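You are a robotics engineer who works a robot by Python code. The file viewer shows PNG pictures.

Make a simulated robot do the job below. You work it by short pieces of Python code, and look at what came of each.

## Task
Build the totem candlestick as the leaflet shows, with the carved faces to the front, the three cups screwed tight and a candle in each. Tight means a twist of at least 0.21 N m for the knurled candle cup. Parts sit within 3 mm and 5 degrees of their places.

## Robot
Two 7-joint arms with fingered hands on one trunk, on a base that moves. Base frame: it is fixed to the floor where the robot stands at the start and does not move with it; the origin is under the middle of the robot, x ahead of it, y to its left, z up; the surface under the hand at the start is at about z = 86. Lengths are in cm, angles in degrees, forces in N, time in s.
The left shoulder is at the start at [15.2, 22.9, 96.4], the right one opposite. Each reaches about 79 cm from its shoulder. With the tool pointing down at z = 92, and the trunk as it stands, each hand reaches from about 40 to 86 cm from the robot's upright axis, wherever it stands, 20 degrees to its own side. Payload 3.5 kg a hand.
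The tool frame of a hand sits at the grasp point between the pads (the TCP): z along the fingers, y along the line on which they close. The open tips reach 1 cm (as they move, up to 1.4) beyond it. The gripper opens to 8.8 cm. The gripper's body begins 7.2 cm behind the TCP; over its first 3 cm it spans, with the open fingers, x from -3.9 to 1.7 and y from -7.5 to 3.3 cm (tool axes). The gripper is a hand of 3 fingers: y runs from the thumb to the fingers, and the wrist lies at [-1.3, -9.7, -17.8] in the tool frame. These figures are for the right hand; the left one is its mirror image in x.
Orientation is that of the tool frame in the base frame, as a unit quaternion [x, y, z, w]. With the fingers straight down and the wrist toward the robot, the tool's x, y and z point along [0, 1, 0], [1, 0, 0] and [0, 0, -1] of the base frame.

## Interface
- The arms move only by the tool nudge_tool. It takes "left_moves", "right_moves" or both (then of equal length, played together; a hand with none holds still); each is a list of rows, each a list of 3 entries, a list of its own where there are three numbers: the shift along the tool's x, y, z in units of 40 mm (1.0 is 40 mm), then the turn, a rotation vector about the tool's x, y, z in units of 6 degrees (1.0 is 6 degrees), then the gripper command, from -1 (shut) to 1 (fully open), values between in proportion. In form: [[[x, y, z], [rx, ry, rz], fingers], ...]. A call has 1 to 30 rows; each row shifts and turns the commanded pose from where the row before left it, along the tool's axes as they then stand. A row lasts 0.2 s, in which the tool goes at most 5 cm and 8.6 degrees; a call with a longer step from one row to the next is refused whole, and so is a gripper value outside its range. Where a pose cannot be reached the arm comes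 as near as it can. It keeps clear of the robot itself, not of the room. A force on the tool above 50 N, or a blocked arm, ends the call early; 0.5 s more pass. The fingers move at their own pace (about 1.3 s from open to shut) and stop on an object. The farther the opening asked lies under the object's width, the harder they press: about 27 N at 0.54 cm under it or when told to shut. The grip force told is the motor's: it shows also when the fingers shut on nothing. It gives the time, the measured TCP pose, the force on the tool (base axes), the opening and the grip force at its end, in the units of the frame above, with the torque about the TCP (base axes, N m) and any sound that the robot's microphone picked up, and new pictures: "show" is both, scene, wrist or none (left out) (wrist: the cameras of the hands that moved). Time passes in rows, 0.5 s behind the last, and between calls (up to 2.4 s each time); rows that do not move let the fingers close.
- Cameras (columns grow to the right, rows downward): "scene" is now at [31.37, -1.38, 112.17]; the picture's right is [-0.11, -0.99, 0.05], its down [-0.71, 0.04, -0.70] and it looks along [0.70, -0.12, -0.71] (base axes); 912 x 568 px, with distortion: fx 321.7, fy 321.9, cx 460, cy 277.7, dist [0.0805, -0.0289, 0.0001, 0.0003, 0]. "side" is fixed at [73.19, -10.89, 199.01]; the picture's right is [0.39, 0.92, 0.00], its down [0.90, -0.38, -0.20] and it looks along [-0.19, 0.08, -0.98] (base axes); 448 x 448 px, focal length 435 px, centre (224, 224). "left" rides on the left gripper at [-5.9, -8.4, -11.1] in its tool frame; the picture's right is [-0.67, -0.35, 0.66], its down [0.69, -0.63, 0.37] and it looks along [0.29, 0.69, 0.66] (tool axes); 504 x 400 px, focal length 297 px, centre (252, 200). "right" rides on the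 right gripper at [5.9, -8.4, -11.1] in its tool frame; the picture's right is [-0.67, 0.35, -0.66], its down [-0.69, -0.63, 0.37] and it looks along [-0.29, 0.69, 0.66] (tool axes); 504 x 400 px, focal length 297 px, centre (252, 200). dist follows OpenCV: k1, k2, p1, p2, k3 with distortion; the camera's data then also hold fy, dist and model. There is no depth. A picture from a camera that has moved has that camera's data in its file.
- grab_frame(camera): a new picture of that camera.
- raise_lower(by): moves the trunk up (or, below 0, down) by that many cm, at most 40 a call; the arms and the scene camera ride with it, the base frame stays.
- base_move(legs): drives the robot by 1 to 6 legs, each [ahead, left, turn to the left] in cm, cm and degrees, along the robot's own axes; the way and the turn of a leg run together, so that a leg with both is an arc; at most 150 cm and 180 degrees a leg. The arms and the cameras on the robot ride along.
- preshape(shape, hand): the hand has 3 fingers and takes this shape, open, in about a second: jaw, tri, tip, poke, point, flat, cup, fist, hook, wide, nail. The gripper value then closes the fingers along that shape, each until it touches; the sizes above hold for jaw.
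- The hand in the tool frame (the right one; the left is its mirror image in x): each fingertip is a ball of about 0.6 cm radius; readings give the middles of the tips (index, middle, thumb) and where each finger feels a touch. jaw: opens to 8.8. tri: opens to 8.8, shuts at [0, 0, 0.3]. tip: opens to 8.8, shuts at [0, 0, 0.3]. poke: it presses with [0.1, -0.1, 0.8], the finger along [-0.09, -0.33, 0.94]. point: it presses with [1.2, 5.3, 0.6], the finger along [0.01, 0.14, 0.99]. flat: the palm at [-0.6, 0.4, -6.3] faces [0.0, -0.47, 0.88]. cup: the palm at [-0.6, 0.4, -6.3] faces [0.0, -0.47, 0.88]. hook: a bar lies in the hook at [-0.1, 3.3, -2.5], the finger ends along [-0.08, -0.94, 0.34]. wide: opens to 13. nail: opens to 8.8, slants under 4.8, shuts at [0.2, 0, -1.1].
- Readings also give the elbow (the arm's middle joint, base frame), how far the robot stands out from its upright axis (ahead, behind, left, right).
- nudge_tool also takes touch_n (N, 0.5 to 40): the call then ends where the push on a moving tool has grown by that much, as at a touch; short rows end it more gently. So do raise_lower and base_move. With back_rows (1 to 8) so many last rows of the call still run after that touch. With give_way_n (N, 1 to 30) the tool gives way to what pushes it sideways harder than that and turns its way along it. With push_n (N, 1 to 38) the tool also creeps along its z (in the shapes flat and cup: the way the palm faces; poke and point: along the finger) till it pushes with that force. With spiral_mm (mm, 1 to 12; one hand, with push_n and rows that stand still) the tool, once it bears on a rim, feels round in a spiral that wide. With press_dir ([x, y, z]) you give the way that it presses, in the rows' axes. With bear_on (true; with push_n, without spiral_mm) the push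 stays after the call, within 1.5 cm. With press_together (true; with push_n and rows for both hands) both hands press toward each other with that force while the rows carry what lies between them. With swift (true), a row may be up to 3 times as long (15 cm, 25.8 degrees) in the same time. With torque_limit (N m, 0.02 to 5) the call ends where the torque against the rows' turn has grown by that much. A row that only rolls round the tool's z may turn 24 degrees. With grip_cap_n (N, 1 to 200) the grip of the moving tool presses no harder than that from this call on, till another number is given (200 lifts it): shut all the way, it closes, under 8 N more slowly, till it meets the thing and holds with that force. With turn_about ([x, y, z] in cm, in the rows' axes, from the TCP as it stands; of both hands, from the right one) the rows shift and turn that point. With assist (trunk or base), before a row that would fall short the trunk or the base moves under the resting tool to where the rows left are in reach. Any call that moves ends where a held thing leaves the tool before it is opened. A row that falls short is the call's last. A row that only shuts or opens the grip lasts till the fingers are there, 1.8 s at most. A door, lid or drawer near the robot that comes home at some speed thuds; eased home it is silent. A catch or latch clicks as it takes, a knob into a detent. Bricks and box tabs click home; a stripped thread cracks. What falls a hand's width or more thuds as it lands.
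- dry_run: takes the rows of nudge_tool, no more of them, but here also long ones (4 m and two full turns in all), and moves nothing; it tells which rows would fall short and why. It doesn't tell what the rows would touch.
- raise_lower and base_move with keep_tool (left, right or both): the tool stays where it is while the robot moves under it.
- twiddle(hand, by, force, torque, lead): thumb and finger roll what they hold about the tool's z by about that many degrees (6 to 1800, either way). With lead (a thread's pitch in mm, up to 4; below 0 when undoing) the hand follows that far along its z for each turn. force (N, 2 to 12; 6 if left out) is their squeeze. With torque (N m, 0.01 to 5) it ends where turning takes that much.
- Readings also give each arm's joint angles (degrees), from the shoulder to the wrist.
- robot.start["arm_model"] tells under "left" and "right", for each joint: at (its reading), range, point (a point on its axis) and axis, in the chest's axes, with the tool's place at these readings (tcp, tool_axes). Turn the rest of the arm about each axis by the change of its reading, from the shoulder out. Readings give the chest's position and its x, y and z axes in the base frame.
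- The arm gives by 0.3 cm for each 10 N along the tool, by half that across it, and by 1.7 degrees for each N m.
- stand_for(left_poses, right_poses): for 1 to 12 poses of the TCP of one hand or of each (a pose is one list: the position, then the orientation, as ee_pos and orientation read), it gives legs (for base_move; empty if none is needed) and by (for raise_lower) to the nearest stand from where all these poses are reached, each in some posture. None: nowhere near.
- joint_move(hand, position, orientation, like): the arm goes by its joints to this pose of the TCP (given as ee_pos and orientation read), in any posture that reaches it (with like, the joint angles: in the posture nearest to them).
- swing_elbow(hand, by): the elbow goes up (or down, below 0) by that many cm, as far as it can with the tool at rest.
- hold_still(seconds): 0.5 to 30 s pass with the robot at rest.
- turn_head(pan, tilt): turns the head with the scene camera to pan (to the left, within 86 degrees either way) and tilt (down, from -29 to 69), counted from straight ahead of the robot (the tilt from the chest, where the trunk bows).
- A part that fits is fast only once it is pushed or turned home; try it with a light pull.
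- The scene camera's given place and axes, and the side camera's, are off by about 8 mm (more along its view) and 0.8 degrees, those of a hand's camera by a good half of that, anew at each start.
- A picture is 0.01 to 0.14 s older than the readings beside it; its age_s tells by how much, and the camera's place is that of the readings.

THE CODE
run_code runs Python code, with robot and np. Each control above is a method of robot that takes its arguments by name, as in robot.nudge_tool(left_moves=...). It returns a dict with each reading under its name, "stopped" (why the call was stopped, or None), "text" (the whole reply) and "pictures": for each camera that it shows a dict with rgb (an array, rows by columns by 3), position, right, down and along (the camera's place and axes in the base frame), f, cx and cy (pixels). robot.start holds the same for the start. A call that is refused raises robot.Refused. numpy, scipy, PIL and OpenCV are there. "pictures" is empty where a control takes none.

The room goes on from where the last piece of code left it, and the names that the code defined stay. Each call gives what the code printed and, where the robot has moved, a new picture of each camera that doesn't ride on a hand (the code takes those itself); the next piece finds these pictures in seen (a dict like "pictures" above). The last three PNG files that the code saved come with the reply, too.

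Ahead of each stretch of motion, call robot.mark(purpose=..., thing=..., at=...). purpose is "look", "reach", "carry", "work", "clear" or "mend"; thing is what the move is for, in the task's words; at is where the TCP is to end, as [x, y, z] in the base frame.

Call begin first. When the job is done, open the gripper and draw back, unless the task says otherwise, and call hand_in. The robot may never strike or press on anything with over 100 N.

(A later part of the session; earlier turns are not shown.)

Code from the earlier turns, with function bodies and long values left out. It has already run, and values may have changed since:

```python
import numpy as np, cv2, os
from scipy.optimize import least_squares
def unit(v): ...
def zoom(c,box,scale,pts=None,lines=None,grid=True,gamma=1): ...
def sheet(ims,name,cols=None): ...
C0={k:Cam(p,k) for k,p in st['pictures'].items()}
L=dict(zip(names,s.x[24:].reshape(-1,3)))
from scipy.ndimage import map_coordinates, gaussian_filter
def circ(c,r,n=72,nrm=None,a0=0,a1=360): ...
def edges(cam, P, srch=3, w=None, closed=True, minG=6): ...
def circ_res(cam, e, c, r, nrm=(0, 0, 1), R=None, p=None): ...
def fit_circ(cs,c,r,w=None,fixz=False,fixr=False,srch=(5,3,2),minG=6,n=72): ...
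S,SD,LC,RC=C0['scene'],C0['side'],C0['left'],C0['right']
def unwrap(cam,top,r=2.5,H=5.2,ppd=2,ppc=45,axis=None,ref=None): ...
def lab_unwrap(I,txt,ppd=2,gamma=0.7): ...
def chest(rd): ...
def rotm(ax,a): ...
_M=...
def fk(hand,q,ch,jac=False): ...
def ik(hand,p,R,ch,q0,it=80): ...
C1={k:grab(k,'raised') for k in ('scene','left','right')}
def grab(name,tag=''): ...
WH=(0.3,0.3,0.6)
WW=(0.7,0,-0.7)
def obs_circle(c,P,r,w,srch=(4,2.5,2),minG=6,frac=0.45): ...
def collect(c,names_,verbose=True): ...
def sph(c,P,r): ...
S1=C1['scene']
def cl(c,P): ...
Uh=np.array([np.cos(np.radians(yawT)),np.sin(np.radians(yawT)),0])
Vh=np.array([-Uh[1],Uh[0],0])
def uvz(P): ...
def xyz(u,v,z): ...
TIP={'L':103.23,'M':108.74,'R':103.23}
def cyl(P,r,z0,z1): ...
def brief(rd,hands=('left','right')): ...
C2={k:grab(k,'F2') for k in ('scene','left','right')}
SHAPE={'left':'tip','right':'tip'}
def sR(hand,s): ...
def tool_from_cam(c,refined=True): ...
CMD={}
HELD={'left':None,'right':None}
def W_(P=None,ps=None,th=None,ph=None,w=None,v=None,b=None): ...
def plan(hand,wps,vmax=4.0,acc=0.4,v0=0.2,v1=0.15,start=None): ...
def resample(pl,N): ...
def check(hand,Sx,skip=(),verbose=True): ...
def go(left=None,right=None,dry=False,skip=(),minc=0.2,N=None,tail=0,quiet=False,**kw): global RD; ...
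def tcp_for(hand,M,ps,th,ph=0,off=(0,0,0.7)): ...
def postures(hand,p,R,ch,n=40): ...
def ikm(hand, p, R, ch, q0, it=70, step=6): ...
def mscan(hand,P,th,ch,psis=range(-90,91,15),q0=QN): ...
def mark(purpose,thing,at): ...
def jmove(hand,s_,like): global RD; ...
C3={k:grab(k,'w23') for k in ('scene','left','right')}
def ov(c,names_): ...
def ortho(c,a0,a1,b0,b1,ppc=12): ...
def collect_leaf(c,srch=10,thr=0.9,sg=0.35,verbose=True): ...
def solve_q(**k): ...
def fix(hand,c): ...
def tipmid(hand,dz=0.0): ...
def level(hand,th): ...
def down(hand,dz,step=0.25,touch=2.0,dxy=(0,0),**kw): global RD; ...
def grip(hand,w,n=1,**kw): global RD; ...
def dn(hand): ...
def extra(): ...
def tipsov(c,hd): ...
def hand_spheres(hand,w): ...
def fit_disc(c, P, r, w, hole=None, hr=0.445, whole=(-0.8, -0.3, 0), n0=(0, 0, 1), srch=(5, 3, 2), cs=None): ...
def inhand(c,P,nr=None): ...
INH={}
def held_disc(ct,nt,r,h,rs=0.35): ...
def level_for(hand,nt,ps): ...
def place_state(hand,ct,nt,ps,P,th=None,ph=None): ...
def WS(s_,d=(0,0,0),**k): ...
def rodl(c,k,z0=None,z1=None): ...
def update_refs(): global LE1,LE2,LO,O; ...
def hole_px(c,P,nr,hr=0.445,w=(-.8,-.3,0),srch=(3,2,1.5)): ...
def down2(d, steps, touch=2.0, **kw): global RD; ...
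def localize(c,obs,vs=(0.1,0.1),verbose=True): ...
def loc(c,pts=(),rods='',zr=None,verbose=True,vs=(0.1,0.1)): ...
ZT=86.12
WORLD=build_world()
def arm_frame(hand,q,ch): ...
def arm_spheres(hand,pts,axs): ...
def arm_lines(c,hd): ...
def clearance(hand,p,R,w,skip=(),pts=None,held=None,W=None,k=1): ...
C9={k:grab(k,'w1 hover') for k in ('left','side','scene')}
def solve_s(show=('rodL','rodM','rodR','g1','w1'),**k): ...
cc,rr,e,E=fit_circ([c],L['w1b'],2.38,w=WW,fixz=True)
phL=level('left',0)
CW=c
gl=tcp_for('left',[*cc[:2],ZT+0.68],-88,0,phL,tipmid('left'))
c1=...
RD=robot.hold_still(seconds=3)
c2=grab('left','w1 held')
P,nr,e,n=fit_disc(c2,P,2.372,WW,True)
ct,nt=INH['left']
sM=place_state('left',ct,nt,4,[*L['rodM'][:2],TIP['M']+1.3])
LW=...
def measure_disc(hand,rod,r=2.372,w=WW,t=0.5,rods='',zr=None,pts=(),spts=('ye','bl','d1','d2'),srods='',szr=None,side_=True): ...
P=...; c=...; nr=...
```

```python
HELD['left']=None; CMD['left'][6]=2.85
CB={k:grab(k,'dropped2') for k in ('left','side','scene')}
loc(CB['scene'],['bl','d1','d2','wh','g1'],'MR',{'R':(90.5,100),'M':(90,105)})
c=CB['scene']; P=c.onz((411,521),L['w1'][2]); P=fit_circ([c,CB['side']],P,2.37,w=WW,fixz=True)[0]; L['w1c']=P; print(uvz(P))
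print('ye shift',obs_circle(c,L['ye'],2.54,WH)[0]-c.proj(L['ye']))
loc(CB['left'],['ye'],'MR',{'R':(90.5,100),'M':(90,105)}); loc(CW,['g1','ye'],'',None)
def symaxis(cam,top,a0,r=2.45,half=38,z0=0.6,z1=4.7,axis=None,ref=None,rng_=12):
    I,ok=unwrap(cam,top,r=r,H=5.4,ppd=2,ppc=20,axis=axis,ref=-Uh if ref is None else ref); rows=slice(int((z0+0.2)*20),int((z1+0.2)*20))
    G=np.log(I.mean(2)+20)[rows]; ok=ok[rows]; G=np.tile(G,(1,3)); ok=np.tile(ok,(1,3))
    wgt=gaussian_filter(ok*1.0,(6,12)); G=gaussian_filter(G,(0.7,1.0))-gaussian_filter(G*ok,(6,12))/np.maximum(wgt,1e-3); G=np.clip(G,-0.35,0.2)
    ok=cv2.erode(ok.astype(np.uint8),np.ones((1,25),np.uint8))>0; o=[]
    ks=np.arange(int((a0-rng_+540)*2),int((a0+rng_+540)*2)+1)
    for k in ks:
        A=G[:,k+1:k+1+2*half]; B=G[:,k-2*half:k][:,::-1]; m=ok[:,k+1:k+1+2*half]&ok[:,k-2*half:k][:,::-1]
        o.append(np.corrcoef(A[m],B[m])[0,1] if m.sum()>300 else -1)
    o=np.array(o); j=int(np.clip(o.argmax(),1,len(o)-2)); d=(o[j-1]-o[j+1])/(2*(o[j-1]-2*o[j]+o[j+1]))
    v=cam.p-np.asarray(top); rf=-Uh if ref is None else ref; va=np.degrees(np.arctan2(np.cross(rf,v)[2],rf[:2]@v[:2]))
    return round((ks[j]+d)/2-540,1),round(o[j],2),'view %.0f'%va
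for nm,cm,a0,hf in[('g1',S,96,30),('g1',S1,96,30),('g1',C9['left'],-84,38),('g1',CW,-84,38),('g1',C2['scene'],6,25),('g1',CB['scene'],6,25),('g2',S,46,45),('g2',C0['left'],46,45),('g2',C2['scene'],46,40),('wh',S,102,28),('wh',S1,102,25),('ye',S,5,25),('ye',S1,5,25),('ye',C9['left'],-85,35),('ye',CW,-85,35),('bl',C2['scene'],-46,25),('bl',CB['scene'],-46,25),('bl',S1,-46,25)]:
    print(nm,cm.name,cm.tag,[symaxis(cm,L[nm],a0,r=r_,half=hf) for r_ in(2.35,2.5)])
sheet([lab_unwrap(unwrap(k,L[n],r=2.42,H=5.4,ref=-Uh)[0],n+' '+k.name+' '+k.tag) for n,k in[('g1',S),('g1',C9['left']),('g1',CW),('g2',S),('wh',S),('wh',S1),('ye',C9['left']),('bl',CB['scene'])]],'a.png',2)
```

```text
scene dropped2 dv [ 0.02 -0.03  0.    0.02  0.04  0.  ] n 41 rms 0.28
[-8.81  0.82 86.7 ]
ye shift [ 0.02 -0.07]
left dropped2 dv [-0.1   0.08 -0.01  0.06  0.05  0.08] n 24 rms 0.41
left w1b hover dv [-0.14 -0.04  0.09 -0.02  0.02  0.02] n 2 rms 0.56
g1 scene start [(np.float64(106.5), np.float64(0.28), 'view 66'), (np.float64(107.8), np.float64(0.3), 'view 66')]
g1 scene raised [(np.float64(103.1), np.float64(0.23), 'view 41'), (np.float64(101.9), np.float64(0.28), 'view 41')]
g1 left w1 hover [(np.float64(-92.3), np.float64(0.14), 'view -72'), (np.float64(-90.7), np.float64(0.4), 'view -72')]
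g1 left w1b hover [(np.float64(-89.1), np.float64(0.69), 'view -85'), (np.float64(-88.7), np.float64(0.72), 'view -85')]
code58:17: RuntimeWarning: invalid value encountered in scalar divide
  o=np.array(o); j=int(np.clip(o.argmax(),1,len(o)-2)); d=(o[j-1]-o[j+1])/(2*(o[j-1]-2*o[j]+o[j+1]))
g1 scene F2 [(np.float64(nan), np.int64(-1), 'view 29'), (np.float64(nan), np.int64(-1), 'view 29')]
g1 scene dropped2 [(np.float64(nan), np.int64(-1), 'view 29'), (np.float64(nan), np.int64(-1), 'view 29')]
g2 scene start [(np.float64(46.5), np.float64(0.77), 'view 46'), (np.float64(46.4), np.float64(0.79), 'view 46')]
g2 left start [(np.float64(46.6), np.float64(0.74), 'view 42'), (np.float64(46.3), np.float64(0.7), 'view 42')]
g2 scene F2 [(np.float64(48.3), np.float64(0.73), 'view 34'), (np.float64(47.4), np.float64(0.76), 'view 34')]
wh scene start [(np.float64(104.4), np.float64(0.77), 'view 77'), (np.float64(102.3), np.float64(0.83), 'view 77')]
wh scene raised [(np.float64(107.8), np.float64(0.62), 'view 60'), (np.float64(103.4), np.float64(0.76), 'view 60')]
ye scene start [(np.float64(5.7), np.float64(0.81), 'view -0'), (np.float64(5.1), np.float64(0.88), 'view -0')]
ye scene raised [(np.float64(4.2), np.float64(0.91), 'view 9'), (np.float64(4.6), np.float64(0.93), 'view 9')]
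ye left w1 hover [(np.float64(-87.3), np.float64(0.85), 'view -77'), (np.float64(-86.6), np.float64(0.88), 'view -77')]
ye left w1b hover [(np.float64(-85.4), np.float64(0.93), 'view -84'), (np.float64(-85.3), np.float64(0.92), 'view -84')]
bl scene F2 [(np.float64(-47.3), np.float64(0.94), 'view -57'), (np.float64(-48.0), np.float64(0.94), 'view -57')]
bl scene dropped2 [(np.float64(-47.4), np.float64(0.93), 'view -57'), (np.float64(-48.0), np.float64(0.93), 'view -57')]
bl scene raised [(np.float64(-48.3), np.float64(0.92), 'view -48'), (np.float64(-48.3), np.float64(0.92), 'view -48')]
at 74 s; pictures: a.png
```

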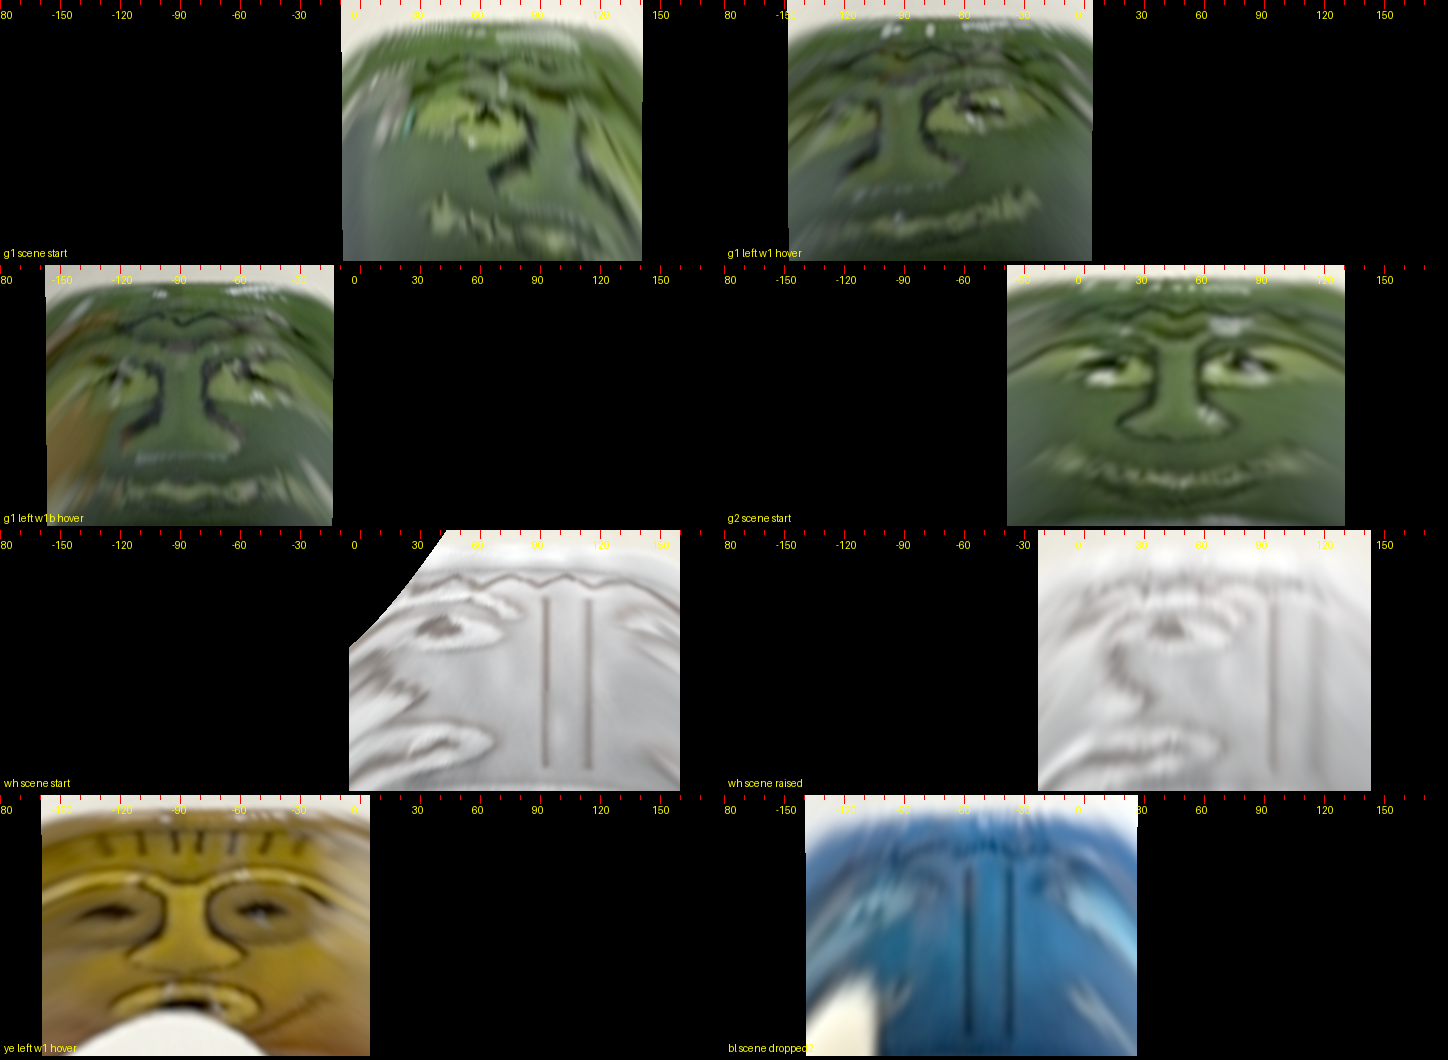

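```python
FACE={'g1':91.5,'g2':46.4,'wh':11.7,'ye':94.8,'bl':41.7}
for n in('g1','g2','wh','ye','bl','r1','r2'): WORLD[n]=cyl(L[n],2.75,ZT,91.6)
WORLD['w1']=cyl(L['w1c'],2.37,ZT,86.7)
fix('left',CB['left']); cr=grab('right','wait'); fix('right',cr)
mark('reach','green head',[*L['g1'][:2],89.7])
RD=robot.preshape(shape='jaw',hand='right'); SHAPE['right']='jaw'; CMD['right'][6]=8.8
gr=tcp_for('right',[*L['g1'][:2],89.5],68,30,0,(-0.1,0,0.3))
LW=[W_(xyz(-9,16,104),ps=-50,th=3,ph=0,w=5.3),W_(xyz(-10,24,102),ps=-55)]
RW=[W_(xyz(-11,-6,105),ps=45,th=30,ph=0),W_(gr+[0,0,11],ps=68,w=7.6),W_(gr+[0,0,5.5],v=2.5)]
def armgap(SL,SR):
    o=[]
    for a,b in zip(SL,SR):
        A,_=hand_spheres('left',a[6]); B,_=hand_spheres('right',b[6])
        if HELD['left'] is not None: A=np.r_[A,HELD['left']]
        if HELD['right'] is not None: B=np.r_[B,HELD['right']]
        PA=a[:3]+A[:,:3]@sR('left',a).T; PB=b[:3]+B[:,:3]@sR('right',b).T
        o.append((np.linalg.norm(PA[:,None]-PB[None],axis=2)-A[:,3][:,None]-B[:,3][None]).min())
    return round(min(o),1)
Sx=go(LW,RW,dry=True); print(armgap(Sx['left'],Sx['right']))
go(None,RW+[W_(gr)],dry=True,skip=('g1',));
```

```text
left fix [-0.15  0.06 -0.04  0.11 -0.08  0.04]
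right fix [ 0.13  0.14  0.06  0.12  0.07 -0.01]
left rows 11 clear [(4.3, 'rodM', 16, 0), (5.0, 'rodL', 26, 3), (10.7, 'wh', 0, 10)] ik 0.02 q [106. 107. -87. 132. 133. -57.   3.]
right rows 11 clear [(1.7, 'rodR', 20, 2), (2.9, 'g1', 20, 11), (4.1, 'wick2', 44, 10), (4.5, 'rodM', 33, 9)] ik 0.01 q [ 74.  37. -52. 113. 111. -74.  46.]
every row is in reach
left fingertips at the last pose, as now bent (base frame): [[47.2, 23.7, 103.0], [48.1, 24.7, 106.1], [47.0, 24.6, 103.2]]
right fingertips at the last pose, as now bent (base frame): [[42.9, 12.6, 95.4], [43.7, 11.8, 94.5], [37.4, 4.3, 95.2]]
8.2
right rows 13 clear [(-0.8, 'wick3', 42, 13), (0.4, 'k3', 44, 12), (1.7, 'rodR', 20, 2), (4.2, 'rodM', 33, 10)] ik 0.01 q [ 67.  35. -55. 111. 105. -72.  41.]
every row is in reach
right fingertips at the last pose, as now bent (base frame): [[42.9, 12.6, 89.8], [43.7, 11.8, 89.0], [37.4, 4.3, 89.7]]
at 75 s; pictures: scene, side
```

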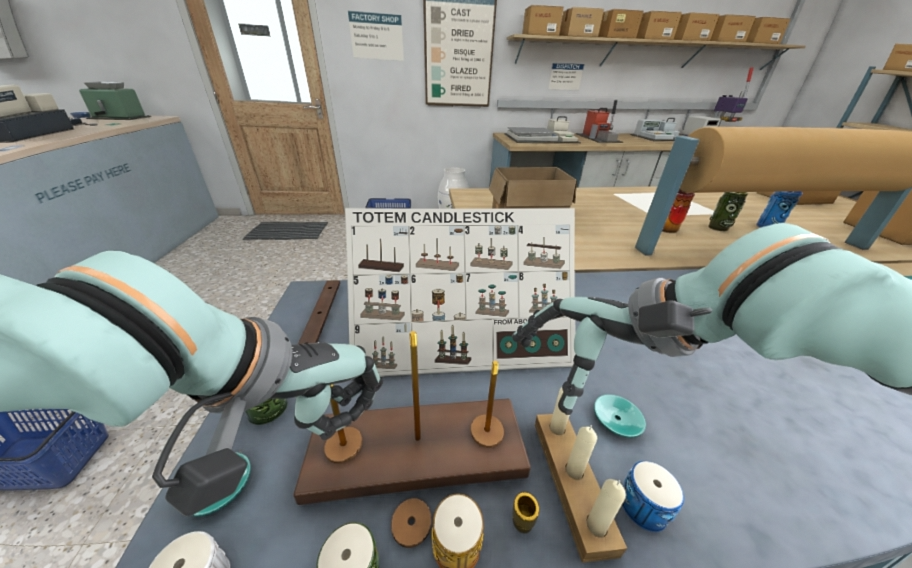

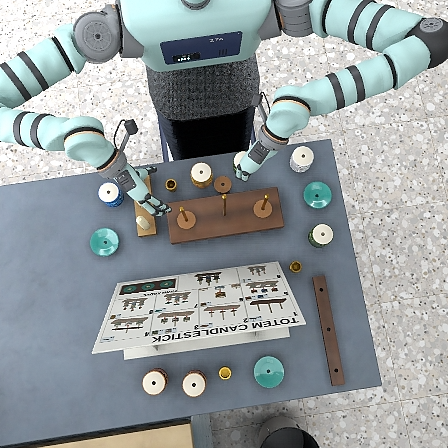

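```python
def swing_sim(hand,by,q=None,s_=None):
    ch=chest(RD); q=np.array(RD[hand+'_joint angles'] if q is None else q,float); p,R,pts=fk(hand,q,ch); z0=pts[3][2]; rg=_M[hand]['rg']
    for i in range(200):
        _,_,pts,J=fk(hand,q,ch,True)
        if (pts[3][2]-z0-by)*np.sign(by)>0: break
        nv=np.linalg.svd(J)[2][-1]; dz=fk(hand,q+nv*0.1,ch)[2][3][2]-pts[3][2]; q2=q+nv*np.sign(dz*by)*1.5
        if (q2<rg[:,0]+3).any() or (q2>rg[:,1]-3).any(): break
        q=ik(hand,p,R,ch,q2)[0]
    return q
def sim(hand,wps,q0=None,skip=(),start=None,ch=None,held='same',every=0):
    pl=plan(hand,wps,start=start); Sx=resample(pl,int(np.ceil(pl[1][-1]))); q=np.array(RD[hand+'_joint angles'] if q0 is None else q0,float); ch=ch or chest(RD); out=[]; em=0; mg=999; rg=_M[hand]['rg']
    for i,s_ in enumerate(Sx):
        R=sR(hand,s_); q,e,pts=ik(hand,s_[:3],R,ch,q,it=30); em=max(em,e); m_=np.minimum(q-rg[:,0],rg[:,1]-q)
        if m_.min()<mg: mg=m_.min(); mj=m_.argmin()+1
        out+=[o+(i,) for o in clearance(hand,s_[:3],R,s_[6] if s_[6]>1 else 5.0,skip,pts,HELD[hand] if isinstance(held,str) else held,k=3)]
    seen_={}
    for o in sorted(out): seen_.setdefault(o[1],o)
    print(' ',hand,len(Sx)-1,list(seen_.values())[:4],'ik %.1f margin %.0f j%d'%(em,mg,mj),np.round(q),'elbow',uvz(pts[3]).round()); return q,Sx[-1]
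print(uvz(RD['right_elbow']))
for by in(0.1,6,10):
    q=swing_sim('right',by); print(by,np.round(q))
    q,s_=sim('right',RW+[W_(gr)],q,('g1',))
    q,s_=sim('right',[W_(gr+[0,0,14]),W_(xyz(-9,-10,107),ps=30),W_(xyz(1,-22,108),ps=0)],q,('g1',),s_)
    q,s_=sim('right',[W_(xyz(0,-9.9,108),ps=-23.5),W_(xyz(0,-9.9,92.7))],q,('rodR',),s_)
    q,s_=sim('right',[W_(xyz(-1,-13,103),ps=-10),W_(xyz(-11,-5,106),ps=5),W_(xyz(-11.7,22.5,101),ps=8),W_(xyz(-11.7,22.5,89.5))],q,('rodR','wh','g1'),s_)
    q,s_=sim('right',[W_(xyz(-11.7,22.5,100)),W_(xyz(-6,4,114)),W_(xyz(0,0,114),ps=-4),W_(xyz(0,0,92.7))],q,('rodM','wh','g1'),s_)
```

```text
[-25.68 -49.81 114.5 ]
0.1 [ 72.  84. -38. 131. 106. -69.  89.]
  right 13 [(-0.6, 'wick3', 42, 13), (-0.3, 'k3', 42, 13), (0.2, 'wick2', 42, 13), (1.7, 'rodR', 20, 2)] ik 0.0 margin 14 j4 [ 68.  35. -55. 111. 105. -71.  40.] elbow [-14. -33.  99.]
  right 14 [(-0.6, 'wick3', 42, 0), (-0.3, 'k3', 42, 0), (0.2, 'wick2', 42, 0), (3.8, 'rodR', 20, 10)] ik 0.0 margin 14 j4 [ 68.  91. -35. 119. 111. -68.  80.] elbow [-29. -51. 116.]
  right 9 [(2.7, 'base', 20, 9), (2.8, 'wR', 20, 9), (3.5, 'k1', 30, 9), (5.4, 'wick1', 28, 7)] ik 0.0 margin 10 j4 [ 74.  62. -64. 133.  66. -96. 153.] elbow [-18. -44. 108.]
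  right 17 [(-1.0, 'wick3', 48, 11), (-0.5, 'k3', 48, 17), (1.4, 'k2', 48, 11), (1.6, 'ye', 44, 17)] ik 0.0 margin 2 j4 [  72.    2.  -64.  104.   53. -104.  134.] elbow [-15. -16.  96.]
  right 17 [(-3.3, 'k3', 42, 16), (-2.6, 'wick3', 44, 15), (-1.0, 'table', 48, 17), (-0.6, 'bl', 48, 14)] ik 0.0 margin 22 j4 [  49.   21.  -30.  122.   62. -115.  111.] elbow [-20. -30.  89.]
6 [ 97.  92. -68. 132. 105. -54.  85.]
  right 13 [(1.7, 'rodR', 20, 2), (2.4, 'table', 20, 13), (3.6, 'wick2', 41, 13), (3.9, 'ye', 3, 12)] ik 0.0 margin 13 j4 [ 84.  43. -74. 111. 110. -49.  33.] elbow [-12. -34. 107.]
  right 14 [(2.4, 'table', 20, 0), (3.0, 'rodR', 38, 0), (3.6, 'wick2', 41, 0), (3.9, 'ye', 3, 1)] ik 0.0 margin 13 j4 [ 96.  98. -70. 120. 112. -55.  75.] elbow [-30. -51. 121.]
  right 9 [(2.7, 'base', 20, 9), (2.8, 'wR', 20, 9), (3.5, 'k1', 30, 9), (5.4, 'wick1', 28, 7)] ik 0.0 margin 10 j4 [ 92.  66. -86. 133.  62. -84. 160.] elbow [-17. -43. 115.]
  right 17 [(-1.0, 'wick3', 48, 11), (-0.5, 'k3', 48, 17), (1.4, 'k2', 48, 11), (1.6, 'ye', 44, 17)] ik 0.0 margin 2 j4 [  72.    2.  -64.  104.   53. -104.  134.] elbow [-15. -16.  96.]
  right 17 [(-3.3, 'k3', 42, 16), (-2.7, 'wick3', 44, 15), (-1.0, 'table', 48, 17), (-0.6, 'bl', 48, 14)] ik 0.0 margin 22 j4 [  49.   21.  -30.  122.   62. -115.  111.] elbow [-20. -30.  89.]
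10 [ 124.   93. -100.  132.  103.  -43.   82.]
  right 13 [(1.7, 'rodR', 20, 2), (2.4, 'table', 20, 13), (3.6, 'ye', 5, 13), (4.0, 'rodM', 37, 11)] ik 0.0 margin 13 j4 [100.  44. -94. 111. 120. -30.  21.] elbow [-11. -32. 115.]
  right 14 [(2.4, 'table', 20, 0), (3.2, 'rodR', 38, 0), (3.6, 'ye', 5, 0), (4.0, 'rodM', 37, 1)] ik 0.0 margin 13 j4 [ 126.   98. -104.  121.  113.  -47.   72.] elbow [-31. -50. 124.]
  right 9 [(2.7, 'base', 20, 9), (2.8, 'wR', 20, 9), (3.5, 'k1', 30, 9), (5.4, 'wick1', 28, 7)] ik 0.0 margin 2 j7 [ 113.   64. -110.  133.   57.  -72.  170.] elbow [-17. -40. 122.]
  right 17 [(1.9, 'd1', 20, 17), (2.1, 'table', 20, 17), (2.7, 'base', 20, 0), (2.8, 'wR', 20, 0)] ik 0.8 margin 2 j7 [ 125.    8. -104.  104.   61.  -61.  170.] elbow [-14. -11. 121.]
  right 17 [(1.9, 'd1', 20, 0), (2.1, 'rodR', 31, 16), (2.1, 'table', 20, 0), (2.7, 'base', 20, 17)] ik 0.0 margin 2 j7 [ 115.   51. -108.  123.   53.  -56.  155.] elbow [-13. -34. 122.]
at 75 s; pictures: none, as the robot has not moved
```

```python
RD=robot.swing_elbow(hand='right',by=7); print(RD['stopped'],RD['right_joint angles'],uvz(RD['right_elbow']))
RW=[W_(xyz(-10.5,-9,106.5),ps=40,th=30,ph=0),W_(gr+[0,0,11],ps=68,w=7.6),W_(gr+[0,0,5.5],v=2.5)]
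sim('right',RW+[W_(gr)],None,('g1',))
go(LW,RW)
WH_H=(-.5,-.5,-.5)
def fit_head(c,P,n0=(0,0,1),cs=None,white=False):
    cs=cs or [c]; P=np.array(P,float); nr=unit(n0); r=2.545
    for sr in (5,3,2):
        E=[edges(k,circ(P,r,90,nr),sr if not white else min(sr,2.5),WH if not white else (1,0.3,-1.3),minG=6 if not white else 1.5) for k in cs]; Hh=[edges(k,circ(P,0.45,30,nr),min(sr,4),WH_H) for k in cs]
        def f(x):
            n_=unit([x[3],x[4],1]); o=[circ_res(k,e,x[:3],r,n_) for k,e in zip(cs,E) if len(e)]+[circ_res(k,e,x[:3],x[5],n_) for k,e in zip(cs,Hh) if len(e)]
            return np.r_[np.concatenate(o),(x[5]-0.45)*3]
        s=least_squares(f,np.r_[P,nr[:2]/nr[2],0.45],loss='cauchy',f_scale=0.25); P=s.x[:3]; nr=unit([s.x[3],s.x[4],1])
    return P,nr,round(float(np.median(np.abs(s.fun))),2),int((np.abs(s.fun)<0.4).sum())
c=grab('right','g1 hover'); P,nr,e,n=fit_head(c,L['g1']); print(P-L['g1'],np.degrees(nr[:2]),e,n); print(fit_circ([c],L['g1'],2.545,w=WH,fixz=True)[:3],L['g1'],RD['right_fingertips'])
zoom(c,(0,0,504,400),2,lines=ov(c,['g1','wh'])).save('a.png')
```

```text
None [102.1, 92.5, -73.6, 131.8, 105.2, -52.4, 84.5] [-27.89 -49.53 121.22]
  right 13 [(2.3, 'rodR', 20, 2), (2.4, 'table', 20, 13), (3.6, 'ye', 5, 13), (4.0, 'rodM', 37, 11)] ik 0.0 margin 13 j4 [ 87.  44. -78. 112. 111. -45.  32.] elbow [-12. -34. 109.]
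left rows 11 clear [(4.3, 'rodM', 16, 0), (5.0, 'rodL', 26, 3), (10.7, 'wh', 0, 10)] ik 0.02 q [107. 107. -86. 132. 134. -58.   3.]
right rows 11 clear [(2.3, 'rodR', 20, 2), (2.9, 'g1', 20, 11), (4.2, 'rodM', 33, 10)] ik 0.01 q [ 93.  46. -75. 113. 118. -49.  34.]
left t 79.4 uvz [ -9.82  24.13 101.95] ang [-54.95   3.    -0.5 ] w 5.17 gf 0.0 dev [ 0.21  0.08 -0.05  0.05  0.   -0.5 ] F [-0.2, -0.6, 0.7] T [0.0, 0.0, 0.01] q [104.7, 107.8, -84.6, 132.9, 134.1, -56.8, 2.5]
right t 79.4 uvz [-12.84   7.04  95.17] ang [68.04 29.82  0.1 ] w 7.54 gf 0.2 dev [ 0.02  0.08 -0.14  0.04 -0.18  0.1 ] F [-0.6, 0.3, 0.0] T [-0.01, 0.02, -0.01] q [92.7, 46.1, -74.8, 114.2, 116.8, -48.9, 35.6]
   left joints allow a turn about the tool's z of : [40.0, -40.0]
   right joints allow a turn about the tool's z of : [130.0, -70.0]
[-0.14 -0.1   0.12] [0.  0.4] 0.11 82
(array([40.18,  8.35, 91.59]), np.float64(2.558715868566579), np.float64(0.1106808556424014)) [40.29  8.4  91.59] [[0.52, 4.46, 0.44], [-0.85, 4.5, 0.3], [-0.01, -4.55, 0.21]]
at 79 s; pictures: scene, side, a.png
```

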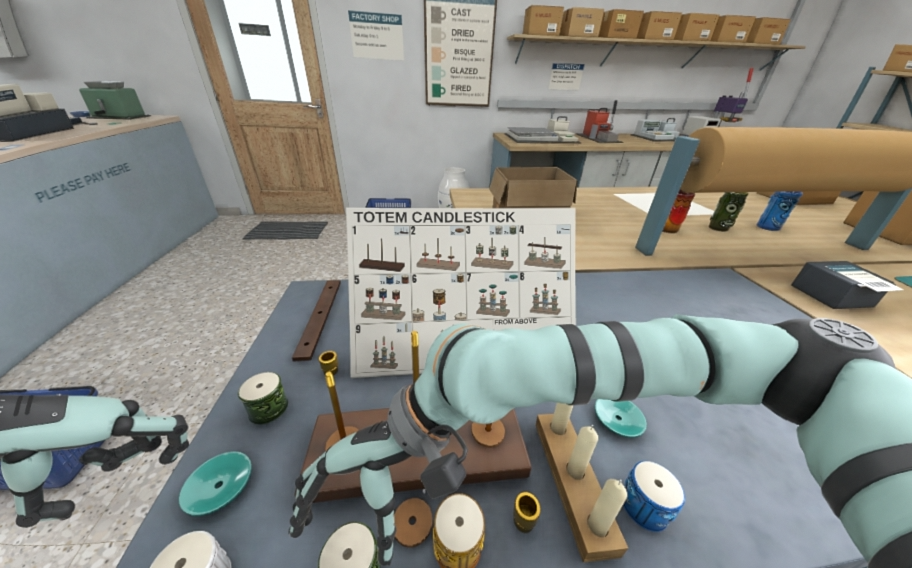

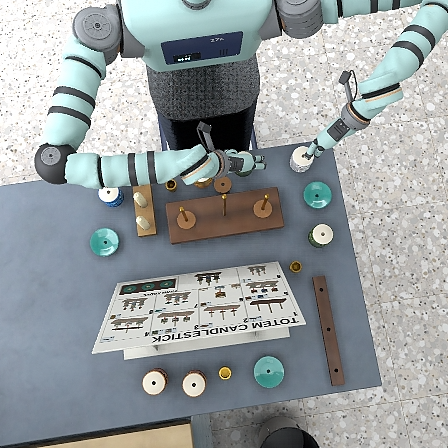

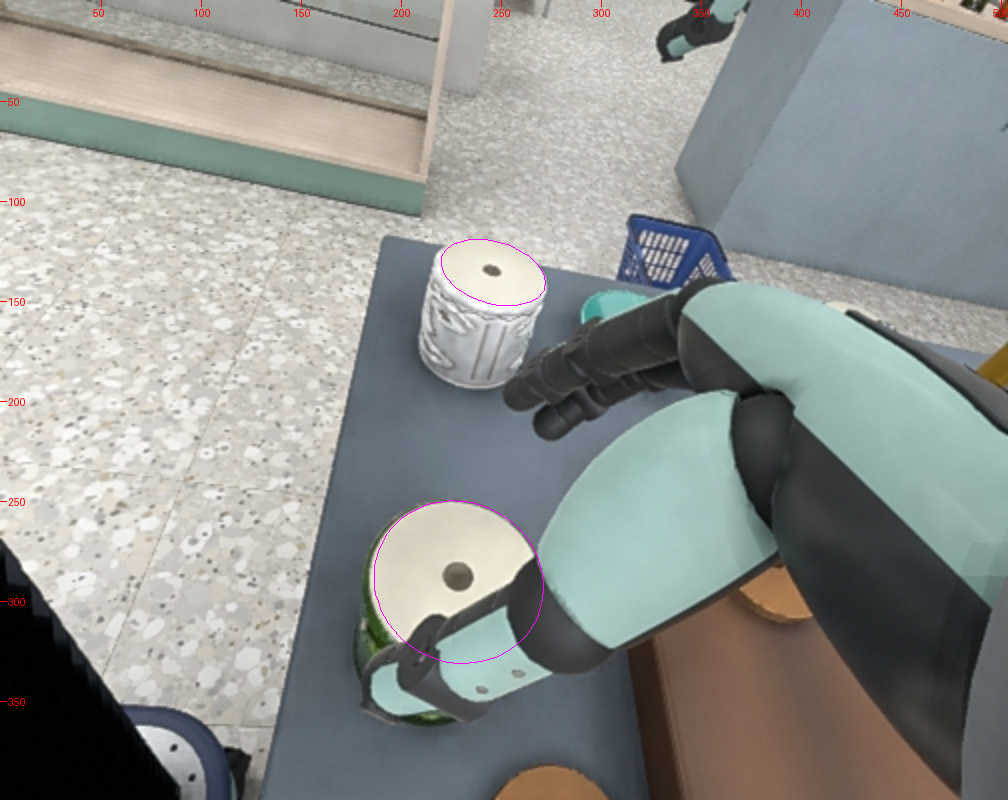

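```python
CG1=c; collect(c,['g1','wh']); solve_s(vs=(0.08,0.09)); print(c.dv)
fix('right',c); P=fit_circ([c],L['g1'],2.545,w=WH,fixz=True)[0]
gr=tcp_for('right',[*P[:2],89.3],68,30,0,(-0.1,0,0.35)); print(gr)
go(right=[W_(gr+[0,0,3.5],ps=68,th=30,ph=0,v=2),W_(gr,v=1.5)],skip=('g1',))
c0=grab('right','g1 pre'); P0_,n0_,e,n=fit_head(c0,P); print('pre',P0_,np.degrees(n0_[:2]),e,n,inhand(c0,P0_,n0_))
grip('right',0,n=1,grip_cap_n=12)
c1=grab('right','g1 gripped'); P1_,n1_,e,n=fit_head(c1,P); print('gripped',P1_,np.degrees(n1_[:2]),e,n,inhand(c1,P1_,n1_))
sheet([zoom(k,(150,130,350,380),3.5,gamma=0.7) for k in(c0,c1)],'a.png')
```

```text
right g1 hover [('g1', [-1.7, 1.1], np.float64(2.56)), ('wh', [-1.0, -0.1], np.float64(0.43))]
rms 0.2958912328916804 1292 336
scene [-0.11 -0.64  1.01 -0.18  0.26 -0.7 ] [0.07 0.1  0.08 0.06 0.08 0.06]
side [-0.01  0.05 -0.86 -0.74 -0.02 -0.11] [0.33 0.36 0.17 0.18 0.16 0.08]
left [ 0.05  0.02  1.25 -0.75  0.37 -0.15] [0.08 0.08 0.08 0.07 0.07 0.07]
right [ 0.13  0.01 -0.19 -0.16  0.12 -0.04] [0.08 0.09 0.08 0.08 0.08 0.07]
g1 [40.28  8.35 91.6 ] [0.06 0.05 0.11]
rodL [53.52  8.12 89.5 ] [0.07 0.06 1.  ]
rodM [51.09 -1.57 89.5 ] [0.06 0.05 1.  ]
rodR [ 48.65 -11.26  89.5 ] [0.07 0.06 1.  ]
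w1 [44.56 14.89 86.7 ] [0.06 0.06 0.11]
[ 0.04  0.02 -0.02 -0.02 -0.01 -0.01]
right fix [-0.03  0.15 -0.16  0.03 -0.17 -0.08]
[40.35  8.3  89.65]
right rows 4 clear [(2.2, 'table', 20, 4), (3.3, 'rodR', 38, 3), (4.0, 'rodM', 37, 1)] ik 0.01 q [ 86.  44. -78. 111. 111. -46.  31.]
right t 80.7 uvz [-12.87   6.74  89.75] ang [68.01 29.95  0.15] w 7.54 gf 0.1 dev [-0.09 -0.19  0.1   0.01 -0.05  0.15] F [-0.4, -0.1, 0.2] T [-0.02, 0.01, -0.02] q [87.3, 44.5, -77.2, 113.3, 110.3, -46.0, 33.3]
   right joints allow a turn about the tool's z of : [130.0, -80.0]
pre [40.31  8.21 91.66] [-0.41  0.1 ] 0.12 87 (array([ 1.02,  0.1 , -1.57]), array([ 0.51, -0.  , -0.86]))
right t 82.4 stop: None pos [40.36, 7.94, 89.73] w 4.91 gf 11.8 F [0.3, 1.1, 0.8] tips [[0.51, 3.26, 0.26], [-0.9, 3.21, 0.34], [-0.02, -2.84, 0.19]]
   left_mean force : [-0.16, 0.09, 0.14]
   right_mean force : [0.0, -0.17, 0.19]
   right_touch : [[0.41, 2.88, 0.31], [-0.9, 2.78, 0.29], [0.05, -2.47, 0.23]]
gripped [40.39  8.33 91.55] [-0.22 -0.16] 0.12 93 (array([ 1.03,  0.13, -1.56]), array([ 0.5 , -0.01, -0.87]))
at 82 s; pictures: scene, side, a.png
```

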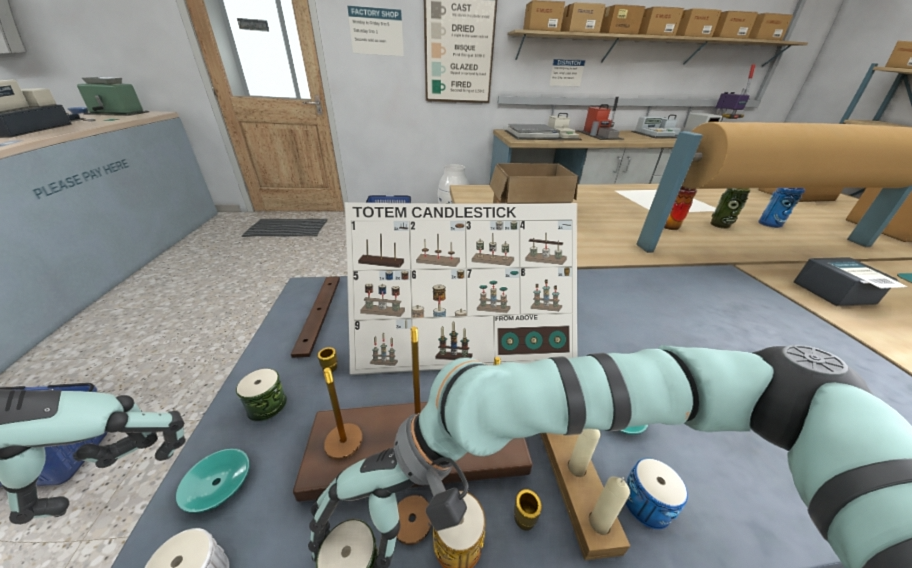

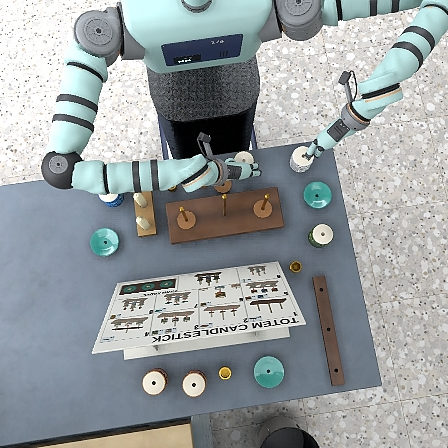

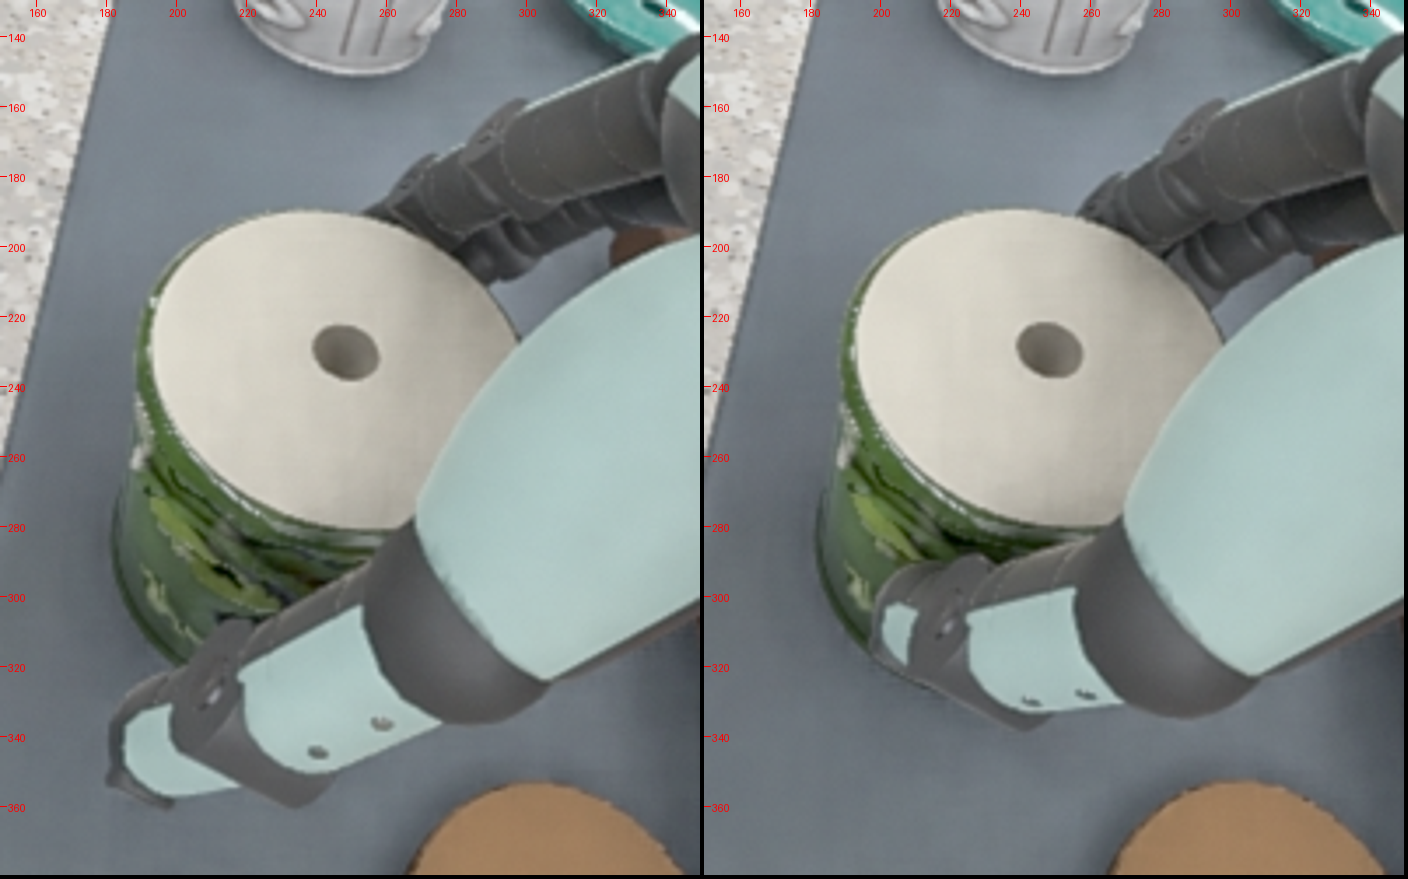

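```python
def facevec(a): return rotm([0,0,1],np.radians(a))@(-Uh)
HD={}
def set_head(hand,name,c,P,nr,face):
    p,R=tool_from_cam(c); HD[hand]=dict(name=name,ct=R.T@(P-p),nt=R.T@nr,ft=R.T@facevec(face),ref=c,bias=R.T@(nr-np.array([0,0,1.])))
    HD[hand]['nt']=unit(HD[hand]['nt']-HD[hand]['bias']); HD[hand]['ct0']=HD[hand]['ct'].copy(); HD[hand]['nt0']=HD[hand]['nt'].copy(); HD[hand]['ft0']=HD[hand]['ft'].copy()
    INH[hand]=(HD[hand]['ct'],HD[hand]['nt']); HELD[hand]=held_disc(*INH[hand],2.72,5.45,0.4)
def hand_mask(c,hand):
    # pixels hidden by the thumb (it is the only part between the camera and the near wall)
    p,R=tool_from_cam(c); A,nf=hand_spheres(hand,max(c.rd[hand+'_gripper_width'],1)); m=np.zeros(c.rgb.shape[:2],np.uint8)
    for a in A[:10]: cv2.fillPoly(m,[sph(c,p+R@a[:3],a[3]+0.3).astype(np.int32)],1)
    return m
def strip(c,hand,ct,nt,ft,r=2.58):
    p,R=tool_from_cam(c); I,ok=unwrap(c,p+R@ct,r=r,H=5.4,ppd=4,ppc=20,axis=R@nt,ref=R@ft)
    class Mk: pass
    m=Mk(); m.__dict__=dict(c.__dict__); m.rgb=np.repeat(hand_mask(c,hand)[...,None]*255,3,2); m.proj=c.proj
    M,_=unwrap(m,p+R@ct,r=r,H=5.4,ppd=4,ppc=20,axis=R@nt,ref=R@ft); ok&=M[...,0]<30; ok[:14]=False; ok[-12:]=False
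    G=np.log(I.mean(2)+20); wgt=gaussian_filter(ok*1.0,(5,20),mode='wrap'); G=gaussian_filter(G,(0.7,2),mode='wrap')-gaussian_filter(G*ok,(5,20),mode='wrap')/np.maximum(wgt,1e-3)
    return np.clip(G,-0.35,0.25),cv2.erode(ok.astype(np.uint8),np.ones((3,25),np.uint8))>0
def spin(hand,a,b,rng_=15):
    # turn (deg, CCW about the head's axis) of the texture from state a to state b; each is (cam,ct,nt)
    ft=HD[hand]['ft0']; A,ma=strip(a[0],hand,a[1],a[2],ft); B,mb=strip(b[0],hand,b[1],b[2],ft); o=[]; ks=np.arange(-4*rng_,4*rng_+1)
    for k in ks:
        Bk=np.roll(B,-k,1); m=ma&np.roll(mb,-k,1); o.append(np.corrcoef(A[m],Bk[m])[0,1] if m.sum()>200 else -1)
    j=int(np.argmax(o)); return ks[j]/4,round(float(o[j]),2),int((ma&mb).sum())
set_head('right','g1',c1,P1_,n1_,FACE['g1']); sp=spin('right',(c0,*inhand(c0,P0_,n0_)),(c1,*inhand(c1,P1_,n1_))); print('spin on closing',sp)
WORLD.pop('g1'); fix('right',c1)
cl_=grab('left','aside'); fix('left',cl_)
for ps in(-50,-55,-60,-65,-70):
    print(ps,[clearance('left',tcp_for('left',[*L['w1c'][:2],ZT+0.68],ps,th,0,(0,-0.05,-0.85)),sR('left',[0,0,0,ps,th,0]),5.3,('table','w1'),k=2) for th in(-5,0,5)])
```

```text
spin on closing (np.float64(0.25), 0.9, 13678)
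right fix [ 0.05 -0.14  0.04 -0.04 -0.02  0.07]
left fix [ 0.12  0.17 -0.08  0.    0.09 -0.28]
-50 [[(0.2, 'base', 13), (0.5, 'ye', 18)], [(0.1, 'base', 26), (0.9, 'ye', 18)], [(-0.1, 'base', 26), (1.3, 'ye', 18)]]
-55 [[(0.2, 'ye', 18), (0.4, 'base', 26)], [(0.2, 'base', 26), (0.7, 'ye', 18)], [(-0.0, 'base', 26), (1.1, 'ye', 18)]]
-60 [[(-0.0, 'ye', 18), (0.5, 'base', 26)], [(0.3, 'base', 26), (0.4, 'ye', 18)], [(0.1, 'base', 26), (0.8, 'ye', 18)]]
-65 [[(-0.3, 'ye', 18), (0.7, 'base', 26)], [(0.2, 'ye', 18), (0.4, 'base', 26)], [(0.2, 'base', 26), (0.6, 'ye', 18)]]
-70 [[(-0.5, 'ye', 18), (0.8, 'base', 26)], [(-0.1, 'ye', 18), (0.6, 'base', 26)], [(0.3, 'base', 26), (0.4, 'ye', 18)]]
at 82 s; pictures: none, as the robot has not moved
```

```python
WC=(0.6,0.6,-0.2)
cs=[S,S1,C2['scene'],C3['scene'],CB['scene']]
Pc,ri,e,_=fit_circ(cs,L['c1'],1.05,w=(-0.6,-0.6,0),srch=(4,3,2)); print('cup inner',Pc,ri,e); Pc2,ro,e,_=fit_circ(cs,Pc,1.42,w=(0.7,0.4,-0.6),srch=(3,2)); print('outer',Pc2,ro,e)
cs=[S,S1,C0['left'],C1['left'],C2['left'],C2['scene']]; print('c2',fit_circ(cs,L['c2'],1.05,w=(-0.6,-0.6,0),srch=(3,2,2))[:3])
gl=tcp_for('left',[*L['w1c'][:2],ZT+0.68],-60,1,0,(0,-0.05,-0.85))
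RW=[W_(CMD['right'][:3]+[0,0,13],v=3),W_(xyz(-10,-10,108),ps=35),W_(xyz(1,-24,109),ps=0)]
LW=[W_(xyz(-11,14,101),ps=-60,th=1,ph=0,v=1.6),W_(gl+[0,0,10],v=3),W_(gl+[0,0,3.8],v=2)]
Sx=go(LW,RW,dry=True,skip=('table','w1')); print(armgap(Sx['left'],Sx['right']))
```

```text
cup inner [ 38.3  -11.5   89.79] 1.0724389722318182 0.12394352589263788
outer [ 38.31 -11.52  89.73] 1.4209743565871167 0.11927886675957441
c2 (array([70.76,  9.83, 89.71]), np.float64(0.9676006617304617), np.float64(0.13714538665023995))
left rows 15 clear [(1.4, 'ye', 14, 15), (5.5, 'rodM', 26, 11), (6.7, 'rodL', 26, 8), (10.2, 'wh', 0, 2)] ik 0.01 q [ 92.  54. -80. 127.  78. -60.  60.]
right rows 15 clear [(2.9, 'rodR', 38, 0), (4.0, 'rodM', 37, 2), (7.2, 'wick1', 112, 13)] ik 0.01 q [ 99. 101. -72. 118. 119. -56.  69.]
every row is in reach
left fingertips at the last pose, as now bent (base frame): [[43.6, -1.9, 90.5], [43.4, 1.7, 93.6], [41.9, 4.3, 90.6]]
right fingertips at the last pose, as now bent (base frame): [[49.5, -25.4, 109.1], [49.2, -26.5, 108.4], [43.4, -24.3, 108.9]]
5.0
at 82 s; pictures: scene, side
```

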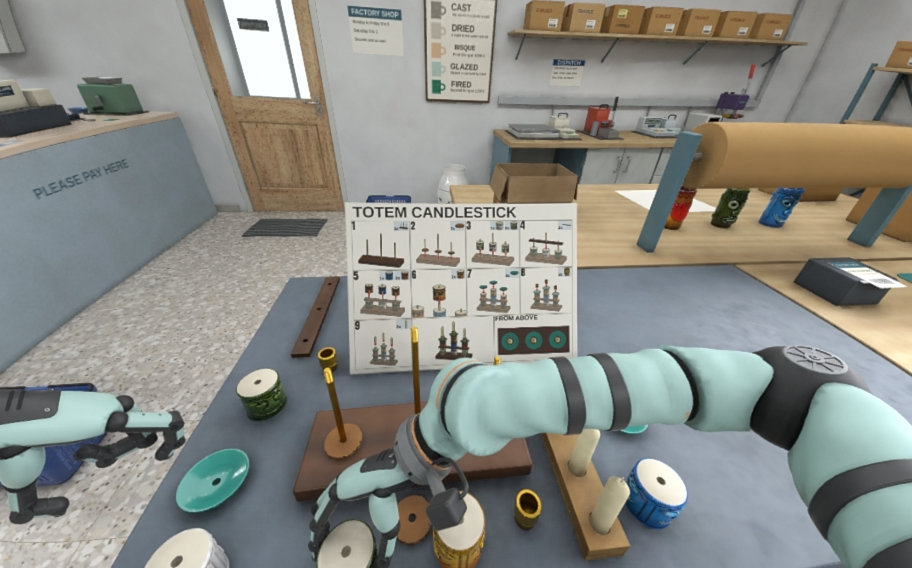

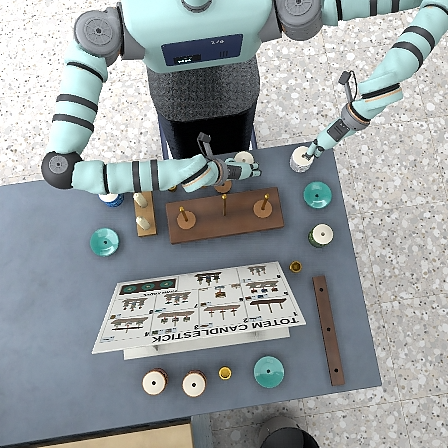

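```python
def track(hand,c,white=False,verbose=True):
    h_=HD[hand]; p,R=tool_from_cam(c); P,nr,e,n=fit_head(c,p+R@h_['ct'],R@(h_['nt']+h_['bias']),white=white); ct,nt=inhand(c,P,nr)
    sp=spin(hand,(h_['ref'],h_['ct0'],unit(h_['nt0']+h_['bias'])),(c,ct,nt)); h_['ct']=ct; h_['nt']=unit(nt-h_['bias'])
    f0=unit(h_['ft0']-h_['nt']*(h_['ft0']@h_['nt'])); h_['ft']=rotm(h_['nt'],np.radians(sp[0] if sp[1]>0.5 else 0))@f0; INH[hand]=(h_['ct'],h_['nt'])
    nw=R@h_['nt']; fw=R@h_['ft']; fa=np.degrees(np.arctan2(np.cross(-Uh,fw)[2],-Uh@fw))
    if verbose: print(hand,h_['name'],'top',uvz(P),'tilt uv',np.degrees([nw@Uh,nw@Vh]),'fit',e,n,'slip',ct-h_['ct0'],'spin',sp,'face %.1f'%fa)
    return P,nw,fa
mark('carry','green head',xyz(1,-24,109))
go(right=[W_(CMD['right'][:3]+[0,0,1.5],v=1)],skip=('table',),tail=2)
c=grab('right','g1 lifted'); P,nw,fa=track('right',c)
if np.linalg.norm(HD['right']['ct']-HD['right']['ct0'])<0.3:
    RW[0]=W_(CMD['right'][:3]+[0,0,11.5],v=3)
    go(LW,RW,skip=('table','w1')); c=grab('right','g1 wait'); track('right',c)
    c=grab('left','w1c hover'); cc,rr,e,E=fit_circ([c],L['w1c'],2.38,w=WW,fixz=True); print(uvz(cc),rr,e,len(E[0]),RD['left_fingertips'])
    zoom(c,(0,0,504,400),2,lines=ov(c,['ye','c1'])+[cl(c,circ(cc,2.38))]).save('a.png')
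```

```text
right rows 4 clear [(2.2, 'w1', 109, 0)] ik 0.01 q [ 88.  45. -76. 113. 113. -47.  33.]
right t 83.4 uvz [-12.71   6.83  91.27] ang [68.04 29.92  0.25] w 4.85 gf 11.9 dev [ 0.04  0.    0.08  0.09 -0.06  0.18] F [0.1, -0.6, -0.8] T [0.0, 0.02, -0.03] q [89.0, 45.1, -76.3, 113.8, 112.3, -47.1, 34.2]
   left_mean force : [0.02, 0.2, -0.07]
   right_mean force : [-0.1, 0.12, -1.38]
   right_touch : [[0.42, 2.88, 0.28], [-0.93, 2.82, 0.3], [-0.01, -2.42, 0.21]]
   right joints allow a turn about the tool's z of : [130.0, -80.0]
right g1 top [-12.75   6.92  93.13] tilt uv [0.33 0.04] fit 0.12 96 slip [-0.04 -0.05 -0.02] spin (np.float64(-0.5), 0.91, 13296) face 91.1
left rows 14 clear [(1.4, 'ye', 14, 14), (5.8, 'rodM', 26, 10), (6.8, 'rodL', 26, 7), (10.3, 'wh', 0, 1)] ik 0.01 q [ 92.  54. -80. 127.  78. -60.  60.]
right rows 14 clear [(3.4, 'rodR', 38, 0), (4.0, 'rodM', 37, 1), (7.1, 'wick1', 112, 12)] ik 0.01 q [ 99. 101. -72. 118. 119. -56.  69.]
left t 87.2 uvz [-8.61  0.6  89.91] ang [-59.73   1.02   0.14] w 5.17 gf 0.1 dev [ 0.15 -0.25  0.16  0.27  0.02  0.14] F [0.0, -1.0, -0.1] T [-0.01, -0.01, 0.0] q [90.9, 53.4, -78.8, 128.2, 78.0, -61.5, 61.1]
right t 87.2 uvz [  1.07 -24.02 109.08] ang [ 0.15 29.98  0.14] w 4.78 gf 12.3 dev [ 0.07 -0.03  0.08  0.15  0.    0.07] F [0.0, -0.2, -1.3] T [-0.01, 0.01, 0.01] q [96.1, 100.6, -67.5, 118.7, 118.8, -57.7, 70.3]
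   right_touch : [[0.41, 2.93, 0.27], [-0.94, 2.86, 0.25], [-0.13, -2.56, 0.24]]
   left joints allow a turn about the tool's z of : [120.0, -80.0]
   right joints allow a turn about the tool's z of : [100.0, -90.0]
right g1 top [  1.08 -24.11 111.07] tilt uv [-0.02 -1.26] fit 0.11 90 slip [-0.16 -0.05 -0.06] spin (np.float64(0.5), 0.51, 12554) face 24.2
[-8.86  0.95 86.7 ] 2.381991004120867 0.1778958801634582 55 [[0.07, 3.14, -0.8], [0.7, -0.25, -3.97], [-0.03, -3.24, -0.9]]
at 87 s; pictures: scene, side, a.png
```

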